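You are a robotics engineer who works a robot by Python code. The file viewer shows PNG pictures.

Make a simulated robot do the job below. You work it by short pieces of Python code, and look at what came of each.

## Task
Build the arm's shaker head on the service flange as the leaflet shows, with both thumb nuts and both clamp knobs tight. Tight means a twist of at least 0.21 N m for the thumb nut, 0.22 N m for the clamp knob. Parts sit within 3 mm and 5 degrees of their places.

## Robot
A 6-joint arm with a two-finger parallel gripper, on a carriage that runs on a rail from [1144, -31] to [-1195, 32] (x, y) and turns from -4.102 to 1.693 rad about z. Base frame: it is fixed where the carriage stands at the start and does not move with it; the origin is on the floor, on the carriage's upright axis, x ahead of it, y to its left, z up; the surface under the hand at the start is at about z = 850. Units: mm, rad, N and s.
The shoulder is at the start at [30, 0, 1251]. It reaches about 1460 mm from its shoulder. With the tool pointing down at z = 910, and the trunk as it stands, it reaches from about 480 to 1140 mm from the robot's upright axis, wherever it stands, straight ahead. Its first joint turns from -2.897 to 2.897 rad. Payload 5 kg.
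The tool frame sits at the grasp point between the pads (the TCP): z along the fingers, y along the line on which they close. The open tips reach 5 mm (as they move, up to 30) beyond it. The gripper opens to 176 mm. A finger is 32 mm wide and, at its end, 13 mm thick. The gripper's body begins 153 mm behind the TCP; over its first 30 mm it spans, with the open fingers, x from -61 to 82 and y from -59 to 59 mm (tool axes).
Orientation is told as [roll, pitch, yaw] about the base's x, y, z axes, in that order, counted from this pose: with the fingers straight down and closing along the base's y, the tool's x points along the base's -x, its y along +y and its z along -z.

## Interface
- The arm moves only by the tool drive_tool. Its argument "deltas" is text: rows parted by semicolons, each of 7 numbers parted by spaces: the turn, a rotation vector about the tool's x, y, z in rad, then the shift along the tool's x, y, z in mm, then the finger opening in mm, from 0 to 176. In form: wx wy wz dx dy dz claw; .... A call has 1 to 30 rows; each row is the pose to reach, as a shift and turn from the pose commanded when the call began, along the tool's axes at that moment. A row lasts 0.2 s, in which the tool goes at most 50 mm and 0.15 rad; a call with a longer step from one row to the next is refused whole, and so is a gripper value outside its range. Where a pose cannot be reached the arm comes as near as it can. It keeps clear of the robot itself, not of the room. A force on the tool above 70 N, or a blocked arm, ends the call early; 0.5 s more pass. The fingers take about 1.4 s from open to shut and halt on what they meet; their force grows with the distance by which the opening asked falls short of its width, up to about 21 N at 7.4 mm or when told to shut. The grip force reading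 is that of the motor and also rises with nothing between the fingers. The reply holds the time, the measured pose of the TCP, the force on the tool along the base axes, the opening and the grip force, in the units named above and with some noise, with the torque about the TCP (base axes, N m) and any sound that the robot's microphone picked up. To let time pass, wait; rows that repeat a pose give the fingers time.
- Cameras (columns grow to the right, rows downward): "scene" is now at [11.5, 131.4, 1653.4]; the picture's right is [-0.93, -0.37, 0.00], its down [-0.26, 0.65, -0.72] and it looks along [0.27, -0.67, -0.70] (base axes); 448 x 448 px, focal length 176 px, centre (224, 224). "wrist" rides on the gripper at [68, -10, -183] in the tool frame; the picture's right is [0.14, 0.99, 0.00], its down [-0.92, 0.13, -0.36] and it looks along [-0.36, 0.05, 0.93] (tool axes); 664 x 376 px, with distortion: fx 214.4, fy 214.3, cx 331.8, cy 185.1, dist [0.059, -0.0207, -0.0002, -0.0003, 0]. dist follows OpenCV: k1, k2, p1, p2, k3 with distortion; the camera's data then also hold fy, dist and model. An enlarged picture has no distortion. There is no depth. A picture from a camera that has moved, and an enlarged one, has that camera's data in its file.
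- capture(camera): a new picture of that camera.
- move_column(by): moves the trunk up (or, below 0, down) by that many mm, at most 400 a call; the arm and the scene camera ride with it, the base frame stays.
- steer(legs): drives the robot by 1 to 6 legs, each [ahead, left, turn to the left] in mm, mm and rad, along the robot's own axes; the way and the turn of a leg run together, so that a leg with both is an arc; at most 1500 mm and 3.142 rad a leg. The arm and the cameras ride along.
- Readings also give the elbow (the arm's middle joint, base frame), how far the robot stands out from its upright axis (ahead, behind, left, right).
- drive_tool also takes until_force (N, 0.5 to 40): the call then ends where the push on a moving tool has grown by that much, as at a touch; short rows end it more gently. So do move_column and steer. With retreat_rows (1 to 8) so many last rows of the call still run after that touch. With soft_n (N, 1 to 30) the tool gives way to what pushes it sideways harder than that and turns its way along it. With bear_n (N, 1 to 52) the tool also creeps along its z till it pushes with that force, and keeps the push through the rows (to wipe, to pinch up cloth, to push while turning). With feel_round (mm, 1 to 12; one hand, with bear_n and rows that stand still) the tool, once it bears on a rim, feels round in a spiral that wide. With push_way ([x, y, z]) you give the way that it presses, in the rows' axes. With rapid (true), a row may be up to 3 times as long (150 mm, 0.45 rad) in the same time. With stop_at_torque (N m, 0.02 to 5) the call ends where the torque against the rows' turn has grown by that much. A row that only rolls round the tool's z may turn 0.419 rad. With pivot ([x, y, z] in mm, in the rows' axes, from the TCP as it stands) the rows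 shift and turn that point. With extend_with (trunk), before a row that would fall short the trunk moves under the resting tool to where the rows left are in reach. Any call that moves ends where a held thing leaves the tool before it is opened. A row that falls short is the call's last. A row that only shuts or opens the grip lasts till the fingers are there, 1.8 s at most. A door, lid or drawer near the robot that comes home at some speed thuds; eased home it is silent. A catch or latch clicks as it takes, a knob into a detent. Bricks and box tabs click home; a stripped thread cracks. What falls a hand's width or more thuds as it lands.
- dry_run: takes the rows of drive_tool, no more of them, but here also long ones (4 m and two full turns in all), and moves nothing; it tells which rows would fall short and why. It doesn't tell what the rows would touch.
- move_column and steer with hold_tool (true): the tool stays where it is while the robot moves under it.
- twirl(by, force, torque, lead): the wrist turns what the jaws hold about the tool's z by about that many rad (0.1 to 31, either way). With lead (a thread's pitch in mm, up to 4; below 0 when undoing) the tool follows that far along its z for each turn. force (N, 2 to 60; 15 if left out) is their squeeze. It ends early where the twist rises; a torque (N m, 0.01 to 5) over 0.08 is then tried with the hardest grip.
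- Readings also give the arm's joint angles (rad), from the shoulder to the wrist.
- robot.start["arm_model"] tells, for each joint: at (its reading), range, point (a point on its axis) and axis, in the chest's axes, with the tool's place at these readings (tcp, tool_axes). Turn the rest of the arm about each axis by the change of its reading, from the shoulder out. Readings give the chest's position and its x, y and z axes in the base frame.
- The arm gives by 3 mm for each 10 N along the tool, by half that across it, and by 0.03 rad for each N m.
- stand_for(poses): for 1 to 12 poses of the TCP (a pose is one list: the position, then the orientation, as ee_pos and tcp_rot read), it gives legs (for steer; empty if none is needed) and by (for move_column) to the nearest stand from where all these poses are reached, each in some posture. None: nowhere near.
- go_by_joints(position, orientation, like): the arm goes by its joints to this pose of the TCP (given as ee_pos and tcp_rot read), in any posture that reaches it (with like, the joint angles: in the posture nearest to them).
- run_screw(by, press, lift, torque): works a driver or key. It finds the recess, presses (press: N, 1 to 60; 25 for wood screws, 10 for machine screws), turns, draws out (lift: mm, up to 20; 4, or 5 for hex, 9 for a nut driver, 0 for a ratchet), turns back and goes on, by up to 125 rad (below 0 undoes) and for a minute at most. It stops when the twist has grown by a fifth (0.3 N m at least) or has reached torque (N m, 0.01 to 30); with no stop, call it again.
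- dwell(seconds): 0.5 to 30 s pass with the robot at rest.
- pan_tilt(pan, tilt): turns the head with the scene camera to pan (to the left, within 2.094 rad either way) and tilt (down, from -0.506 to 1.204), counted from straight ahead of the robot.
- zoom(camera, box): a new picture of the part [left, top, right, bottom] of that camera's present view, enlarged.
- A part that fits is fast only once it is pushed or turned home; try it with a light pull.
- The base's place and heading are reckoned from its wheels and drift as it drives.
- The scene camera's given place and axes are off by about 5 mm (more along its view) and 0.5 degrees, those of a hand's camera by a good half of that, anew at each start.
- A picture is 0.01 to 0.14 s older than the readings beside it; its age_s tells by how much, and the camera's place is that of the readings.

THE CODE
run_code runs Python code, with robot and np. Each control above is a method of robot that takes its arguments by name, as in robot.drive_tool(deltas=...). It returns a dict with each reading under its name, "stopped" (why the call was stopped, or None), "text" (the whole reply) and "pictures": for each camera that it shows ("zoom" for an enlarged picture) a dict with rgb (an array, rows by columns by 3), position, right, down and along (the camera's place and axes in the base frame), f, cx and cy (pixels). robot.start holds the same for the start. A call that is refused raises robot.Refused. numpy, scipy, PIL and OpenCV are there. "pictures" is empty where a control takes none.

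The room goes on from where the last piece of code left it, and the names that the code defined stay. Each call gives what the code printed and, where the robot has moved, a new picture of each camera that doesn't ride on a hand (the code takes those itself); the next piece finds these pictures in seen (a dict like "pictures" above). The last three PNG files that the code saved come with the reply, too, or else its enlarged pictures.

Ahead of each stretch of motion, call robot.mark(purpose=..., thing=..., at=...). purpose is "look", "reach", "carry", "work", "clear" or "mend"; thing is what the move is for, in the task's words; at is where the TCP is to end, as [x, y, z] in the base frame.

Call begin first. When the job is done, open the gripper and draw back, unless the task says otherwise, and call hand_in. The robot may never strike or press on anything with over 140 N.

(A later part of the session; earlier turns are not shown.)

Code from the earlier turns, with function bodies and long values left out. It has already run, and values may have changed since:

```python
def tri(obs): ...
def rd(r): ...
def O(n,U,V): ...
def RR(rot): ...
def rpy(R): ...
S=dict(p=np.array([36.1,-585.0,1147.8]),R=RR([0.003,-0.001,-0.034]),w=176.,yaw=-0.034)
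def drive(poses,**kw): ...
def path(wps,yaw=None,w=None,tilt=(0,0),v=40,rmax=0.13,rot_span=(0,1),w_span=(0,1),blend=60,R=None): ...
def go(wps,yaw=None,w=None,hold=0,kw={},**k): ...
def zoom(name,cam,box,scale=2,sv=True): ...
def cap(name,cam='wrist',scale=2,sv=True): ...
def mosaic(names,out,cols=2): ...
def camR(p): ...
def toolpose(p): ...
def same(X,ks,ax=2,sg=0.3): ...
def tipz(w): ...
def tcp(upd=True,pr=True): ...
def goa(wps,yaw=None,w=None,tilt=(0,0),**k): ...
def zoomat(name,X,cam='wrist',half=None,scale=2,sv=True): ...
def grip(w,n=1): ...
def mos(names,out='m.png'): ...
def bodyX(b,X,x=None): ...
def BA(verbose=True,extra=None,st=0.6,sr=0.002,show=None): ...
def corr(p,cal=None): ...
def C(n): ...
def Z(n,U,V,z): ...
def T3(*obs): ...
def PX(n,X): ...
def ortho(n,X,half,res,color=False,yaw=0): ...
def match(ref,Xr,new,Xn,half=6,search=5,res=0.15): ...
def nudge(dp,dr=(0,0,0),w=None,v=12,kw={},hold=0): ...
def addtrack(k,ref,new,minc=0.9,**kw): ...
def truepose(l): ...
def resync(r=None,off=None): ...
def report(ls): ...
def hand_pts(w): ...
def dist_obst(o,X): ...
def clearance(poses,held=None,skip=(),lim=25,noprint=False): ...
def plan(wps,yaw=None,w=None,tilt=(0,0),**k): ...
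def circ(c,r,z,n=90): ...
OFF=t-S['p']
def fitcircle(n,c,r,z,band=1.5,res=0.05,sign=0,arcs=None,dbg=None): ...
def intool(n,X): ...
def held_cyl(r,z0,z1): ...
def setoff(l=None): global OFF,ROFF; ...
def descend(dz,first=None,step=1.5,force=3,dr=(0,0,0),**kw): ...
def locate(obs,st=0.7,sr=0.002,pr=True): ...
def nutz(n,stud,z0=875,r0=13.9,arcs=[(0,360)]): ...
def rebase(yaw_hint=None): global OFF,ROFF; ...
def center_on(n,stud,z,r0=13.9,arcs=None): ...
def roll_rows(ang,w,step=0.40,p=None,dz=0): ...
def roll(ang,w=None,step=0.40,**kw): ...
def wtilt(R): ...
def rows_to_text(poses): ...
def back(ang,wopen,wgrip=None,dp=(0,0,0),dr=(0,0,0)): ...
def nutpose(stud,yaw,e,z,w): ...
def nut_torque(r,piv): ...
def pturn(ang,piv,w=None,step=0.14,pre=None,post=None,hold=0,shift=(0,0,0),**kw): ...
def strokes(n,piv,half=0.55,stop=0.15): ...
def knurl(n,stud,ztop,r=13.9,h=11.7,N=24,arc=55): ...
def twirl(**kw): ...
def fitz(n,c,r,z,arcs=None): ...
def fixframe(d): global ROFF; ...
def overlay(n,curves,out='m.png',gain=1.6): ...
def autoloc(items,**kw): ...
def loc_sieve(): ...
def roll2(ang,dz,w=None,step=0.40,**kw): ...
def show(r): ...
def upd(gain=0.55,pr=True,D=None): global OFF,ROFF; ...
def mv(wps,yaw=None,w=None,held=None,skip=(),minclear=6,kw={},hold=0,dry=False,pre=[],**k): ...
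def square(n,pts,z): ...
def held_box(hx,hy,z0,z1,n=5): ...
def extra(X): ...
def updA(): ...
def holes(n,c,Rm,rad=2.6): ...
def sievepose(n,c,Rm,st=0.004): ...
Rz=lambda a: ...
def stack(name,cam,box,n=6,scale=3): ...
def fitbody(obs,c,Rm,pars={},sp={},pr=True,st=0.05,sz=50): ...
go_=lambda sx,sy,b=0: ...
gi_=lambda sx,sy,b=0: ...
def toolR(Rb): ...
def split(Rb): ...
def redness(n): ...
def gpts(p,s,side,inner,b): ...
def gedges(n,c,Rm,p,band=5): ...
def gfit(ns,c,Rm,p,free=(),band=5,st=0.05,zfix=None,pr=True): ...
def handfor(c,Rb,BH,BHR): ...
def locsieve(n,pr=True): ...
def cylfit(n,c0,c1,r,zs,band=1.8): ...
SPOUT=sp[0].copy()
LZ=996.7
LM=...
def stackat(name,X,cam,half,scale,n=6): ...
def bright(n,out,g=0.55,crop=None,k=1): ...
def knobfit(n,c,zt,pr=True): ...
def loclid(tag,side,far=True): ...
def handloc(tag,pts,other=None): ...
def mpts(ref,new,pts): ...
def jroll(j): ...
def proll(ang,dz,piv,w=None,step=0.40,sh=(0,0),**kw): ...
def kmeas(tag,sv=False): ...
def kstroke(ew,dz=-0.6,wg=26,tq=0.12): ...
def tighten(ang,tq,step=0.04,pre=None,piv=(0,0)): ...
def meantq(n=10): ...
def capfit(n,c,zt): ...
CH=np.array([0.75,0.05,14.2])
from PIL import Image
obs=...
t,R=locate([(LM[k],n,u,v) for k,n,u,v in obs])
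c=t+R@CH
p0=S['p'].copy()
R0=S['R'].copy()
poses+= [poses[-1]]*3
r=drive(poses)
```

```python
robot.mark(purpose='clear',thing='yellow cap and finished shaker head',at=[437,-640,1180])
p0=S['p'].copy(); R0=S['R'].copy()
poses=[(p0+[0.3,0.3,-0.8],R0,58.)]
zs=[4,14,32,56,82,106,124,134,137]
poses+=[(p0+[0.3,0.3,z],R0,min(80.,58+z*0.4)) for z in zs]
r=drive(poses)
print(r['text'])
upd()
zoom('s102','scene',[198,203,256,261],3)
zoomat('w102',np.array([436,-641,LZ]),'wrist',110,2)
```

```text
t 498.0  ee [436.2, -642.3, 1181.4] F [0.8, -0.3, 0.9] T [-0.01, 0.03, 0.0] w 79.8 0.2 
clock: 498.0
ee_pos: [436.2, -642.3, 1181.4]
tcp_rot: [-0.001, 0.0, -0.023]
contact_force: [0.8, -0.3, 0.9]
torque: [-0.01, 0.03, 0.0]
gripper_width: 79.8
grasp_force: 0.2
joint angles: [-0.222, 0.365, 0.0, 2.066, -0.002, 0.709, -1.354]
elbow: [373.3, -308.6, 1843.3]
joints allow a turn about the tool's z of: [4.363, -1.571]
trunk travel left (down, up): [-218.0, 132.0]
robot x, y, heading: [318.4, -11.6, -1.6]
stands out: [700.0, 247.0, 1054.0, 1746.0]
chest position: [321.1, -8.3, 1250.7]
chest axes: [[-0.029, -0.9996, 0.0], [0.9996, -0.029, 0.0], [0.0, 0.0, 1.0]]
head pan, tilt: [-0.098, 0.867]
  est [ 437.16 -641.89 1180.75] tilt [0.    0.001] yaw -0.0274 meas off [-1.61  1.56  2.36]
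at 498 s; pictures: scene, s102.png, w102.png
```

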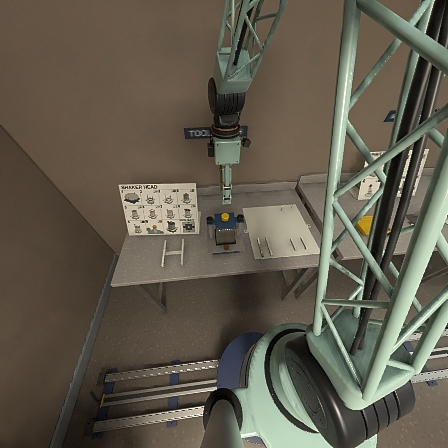

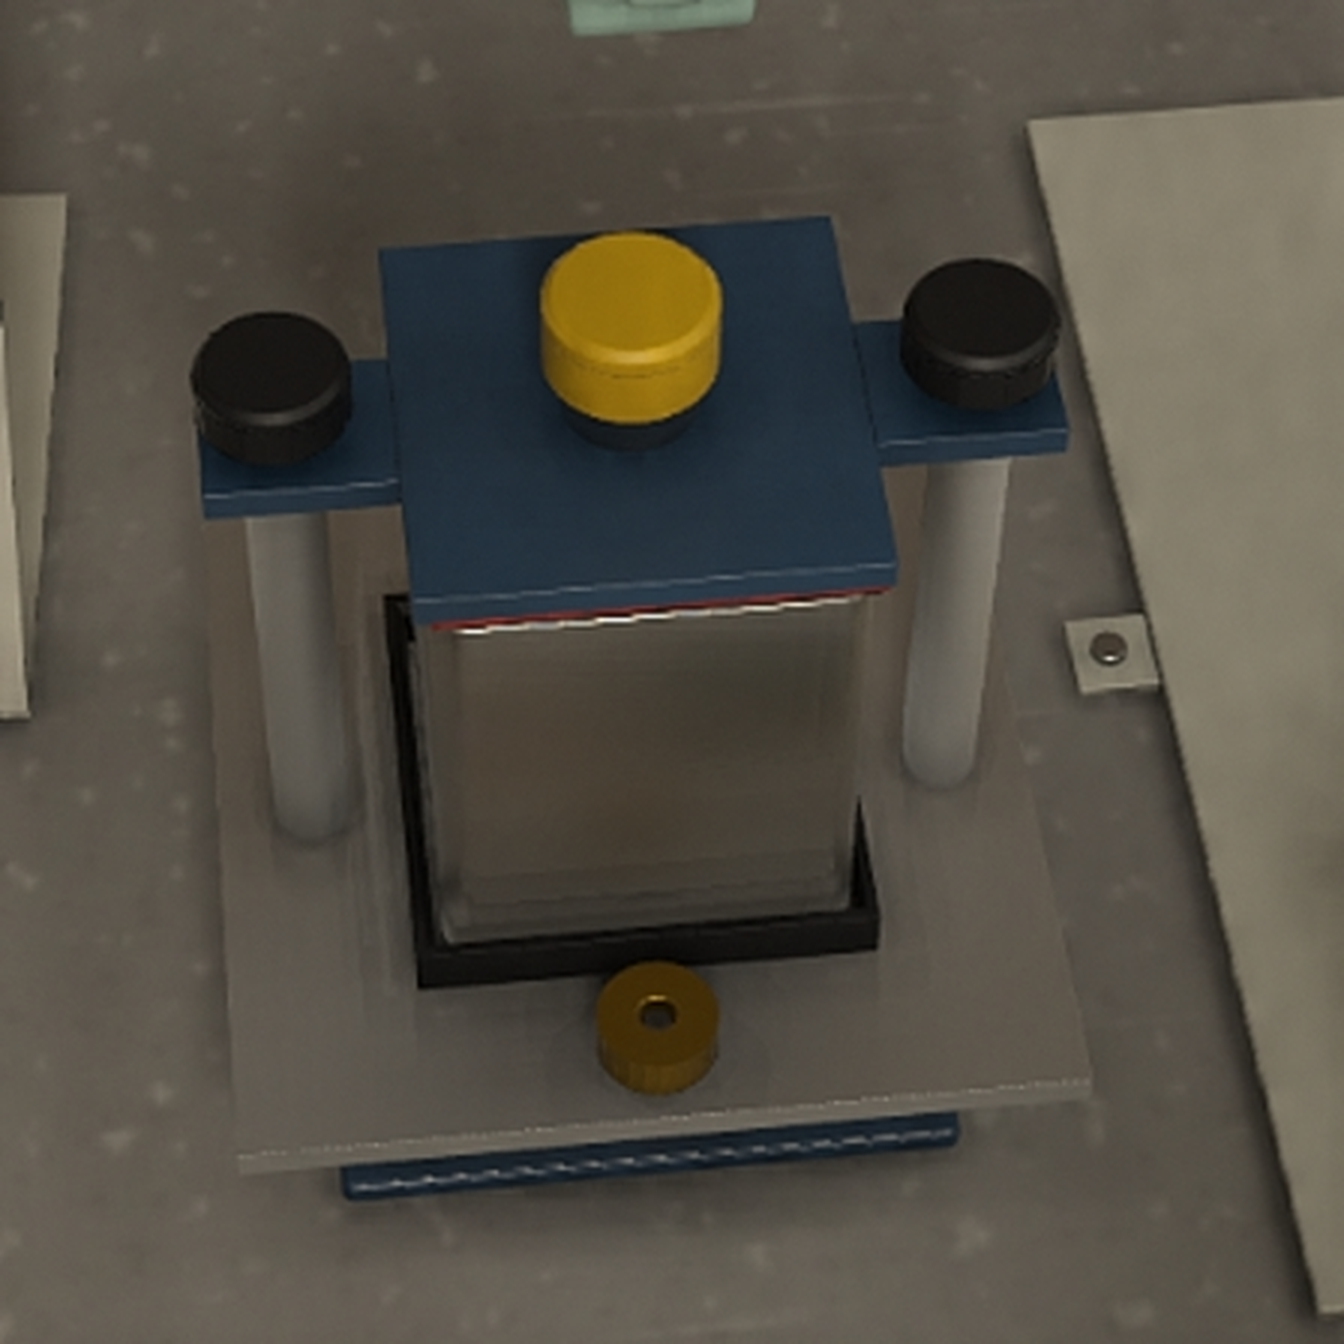

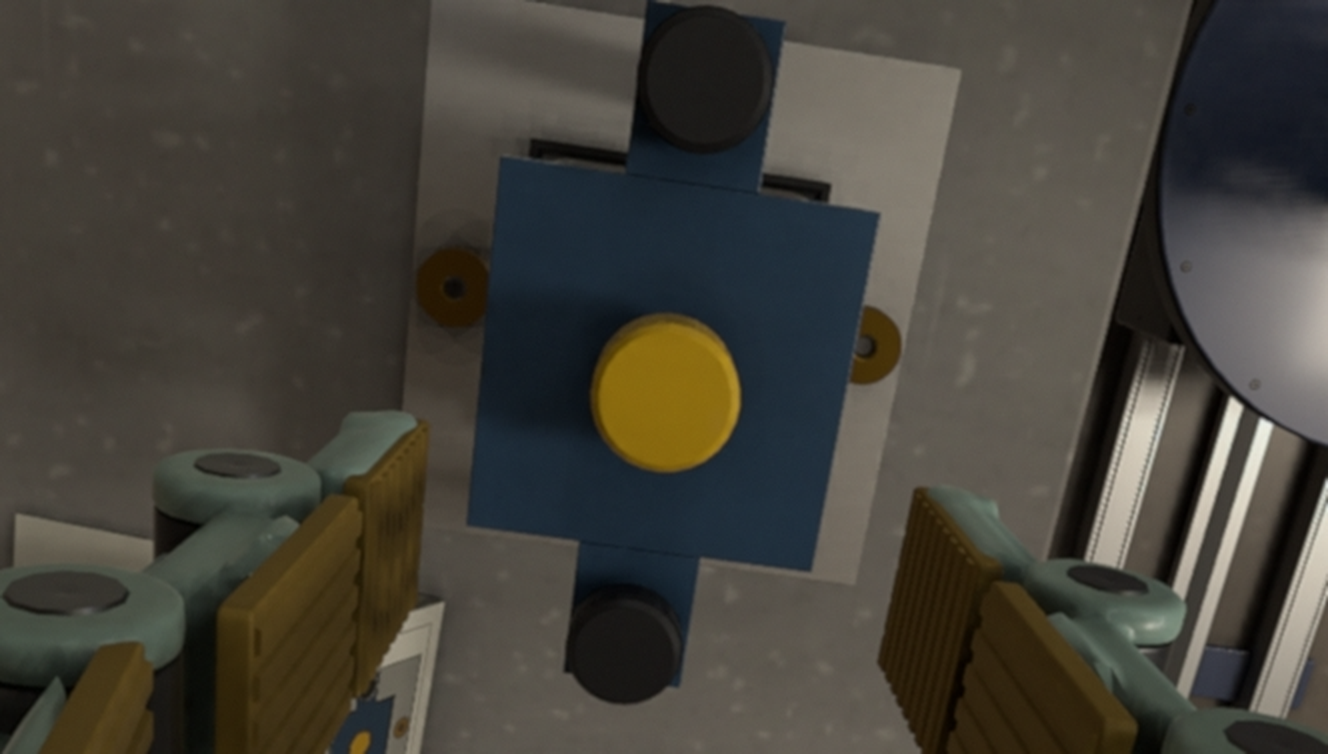

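```python
zoom('sA','scene',[232,190,332,290],3)
zoom('sB','scene',[110,175,210,275],3)
st=robot.start['pictures']['scene']['rgb']
Image.fromarray(st).resize((1344,1344),Image.LANCZOS).save('st.png')
```

```text
at 498 s; pictures: sA.png, sB.png, st.png
```

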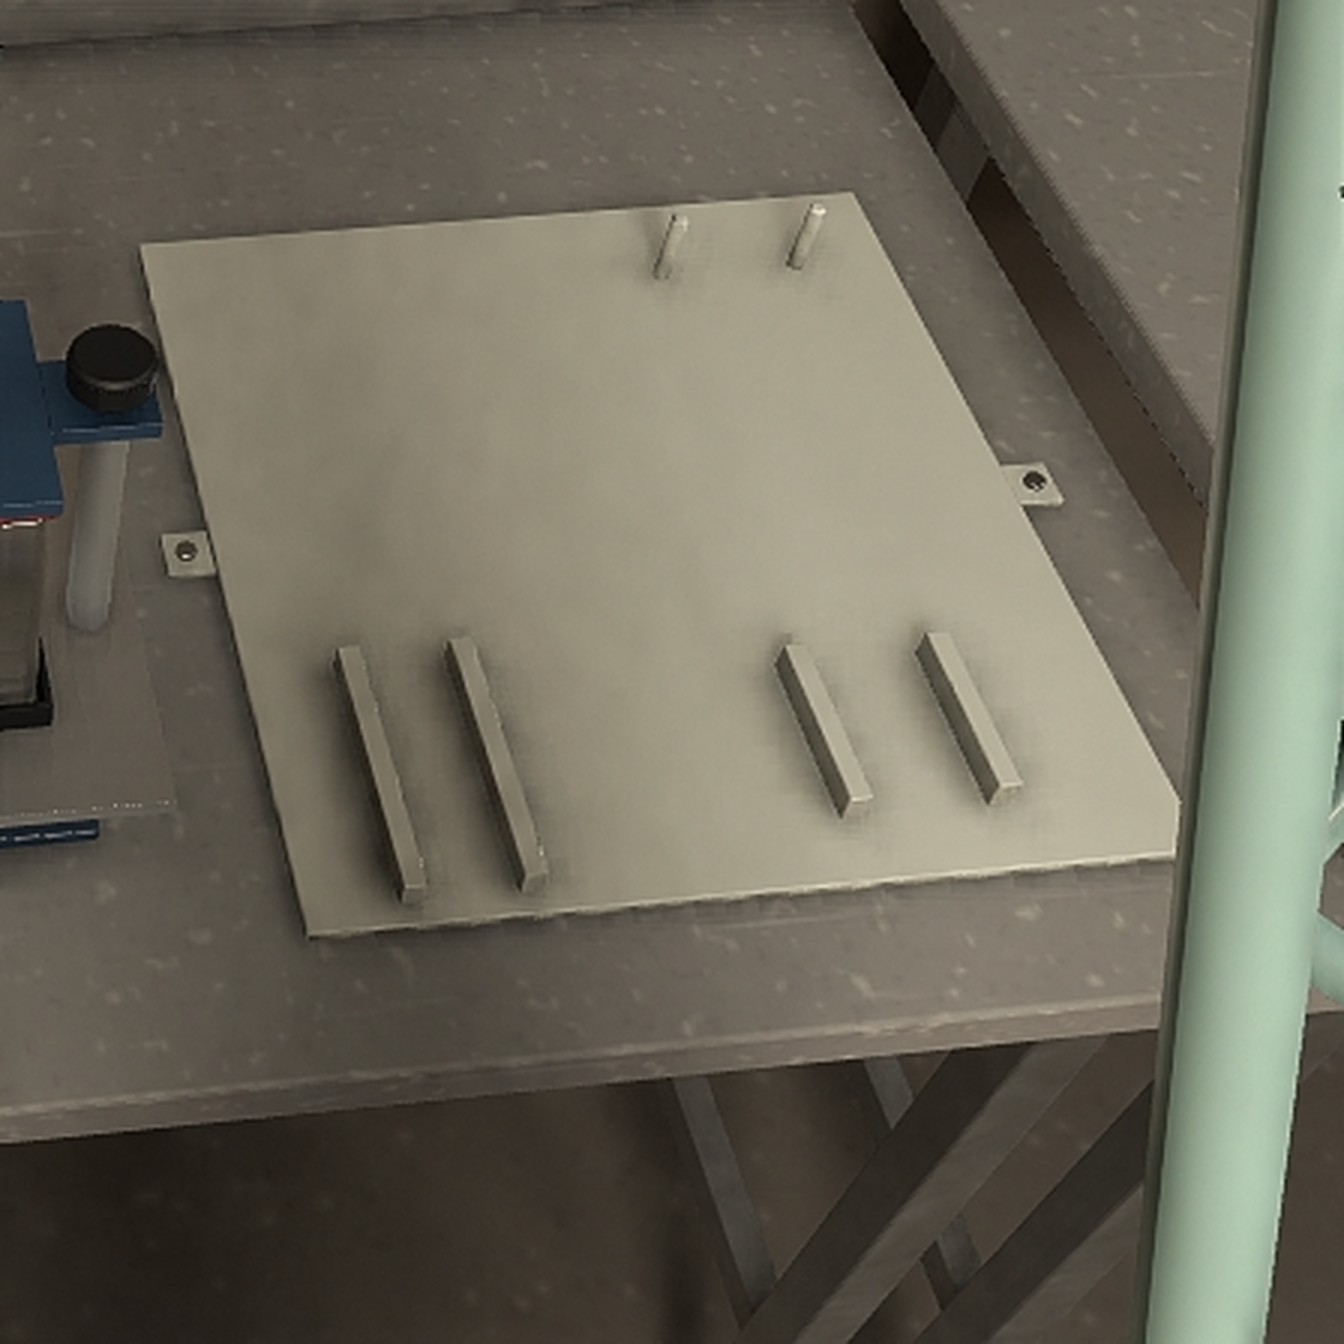

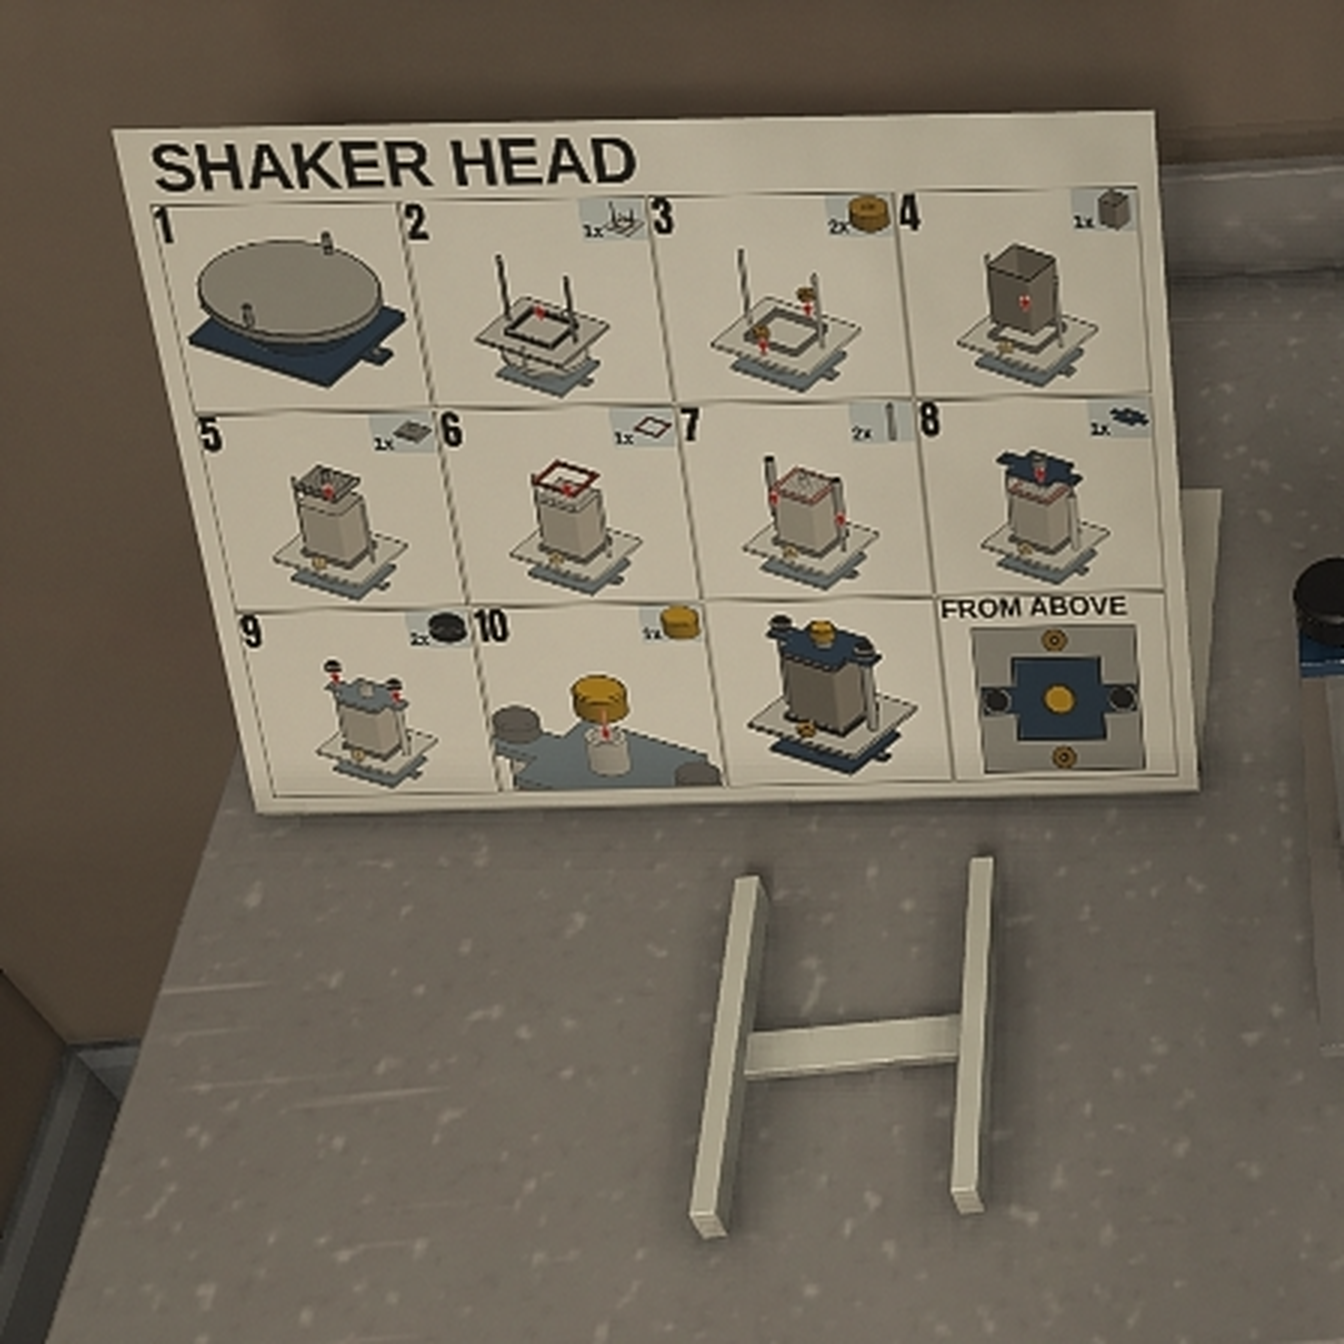

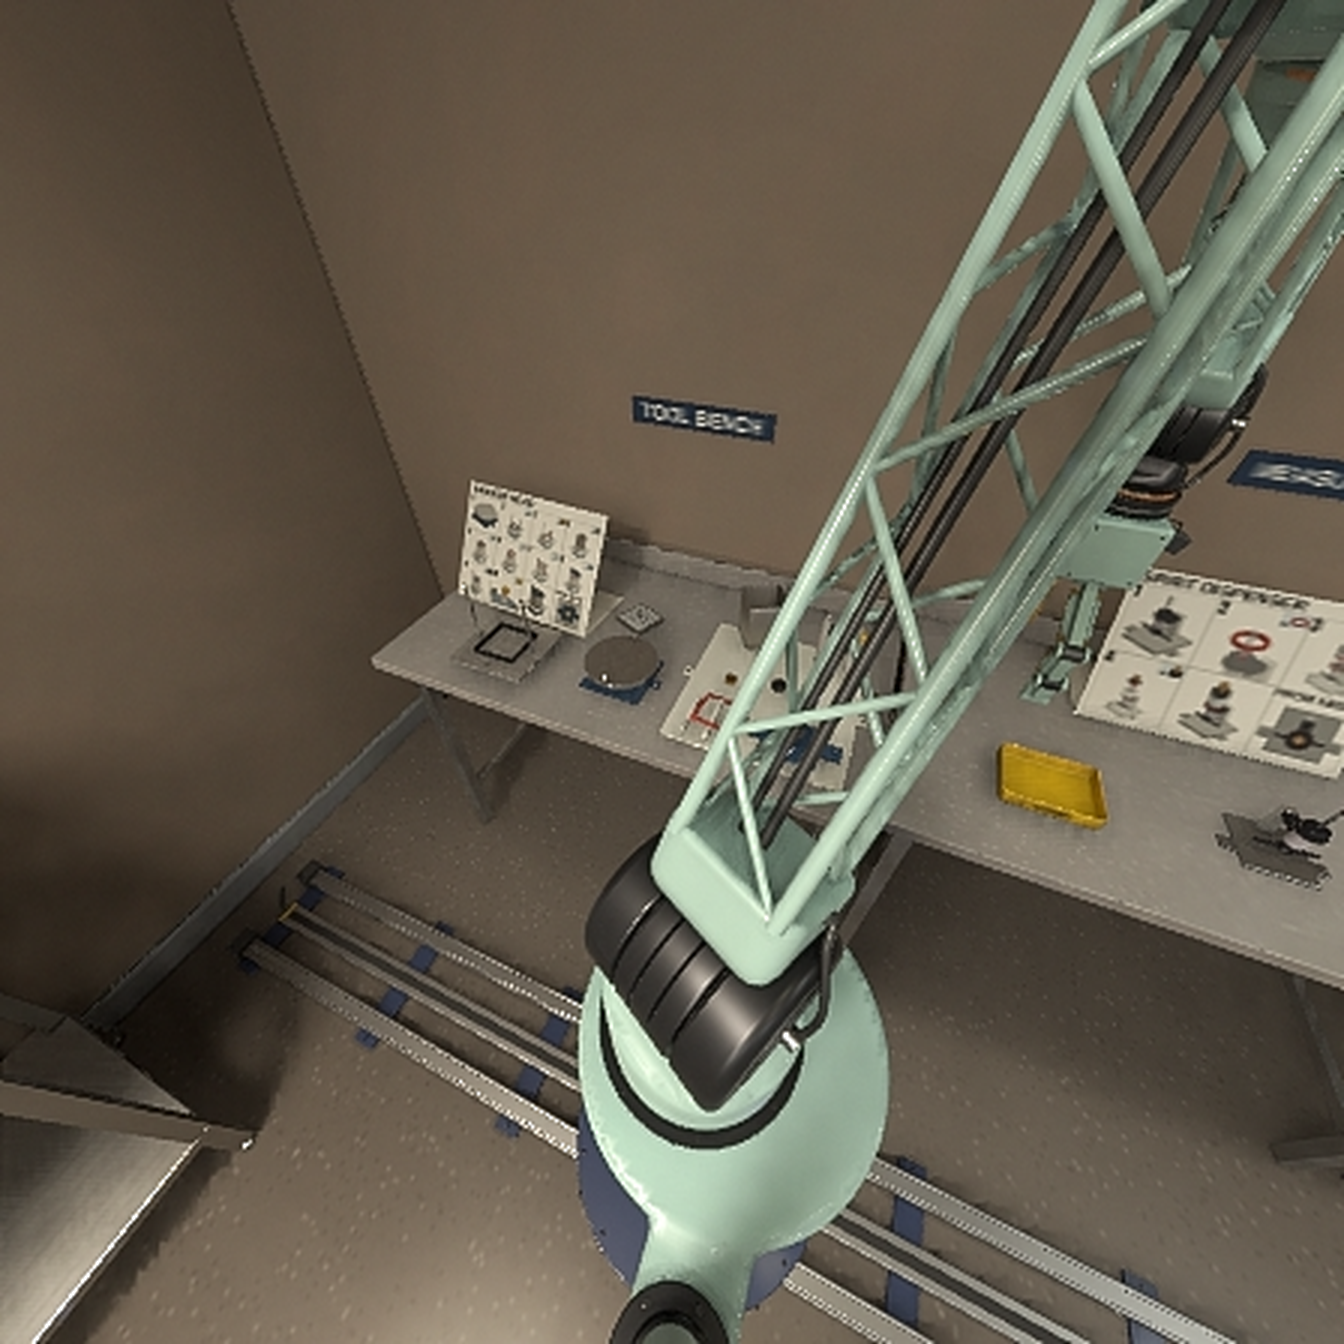

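Request:
hand_in()

```text
Handed in.
```

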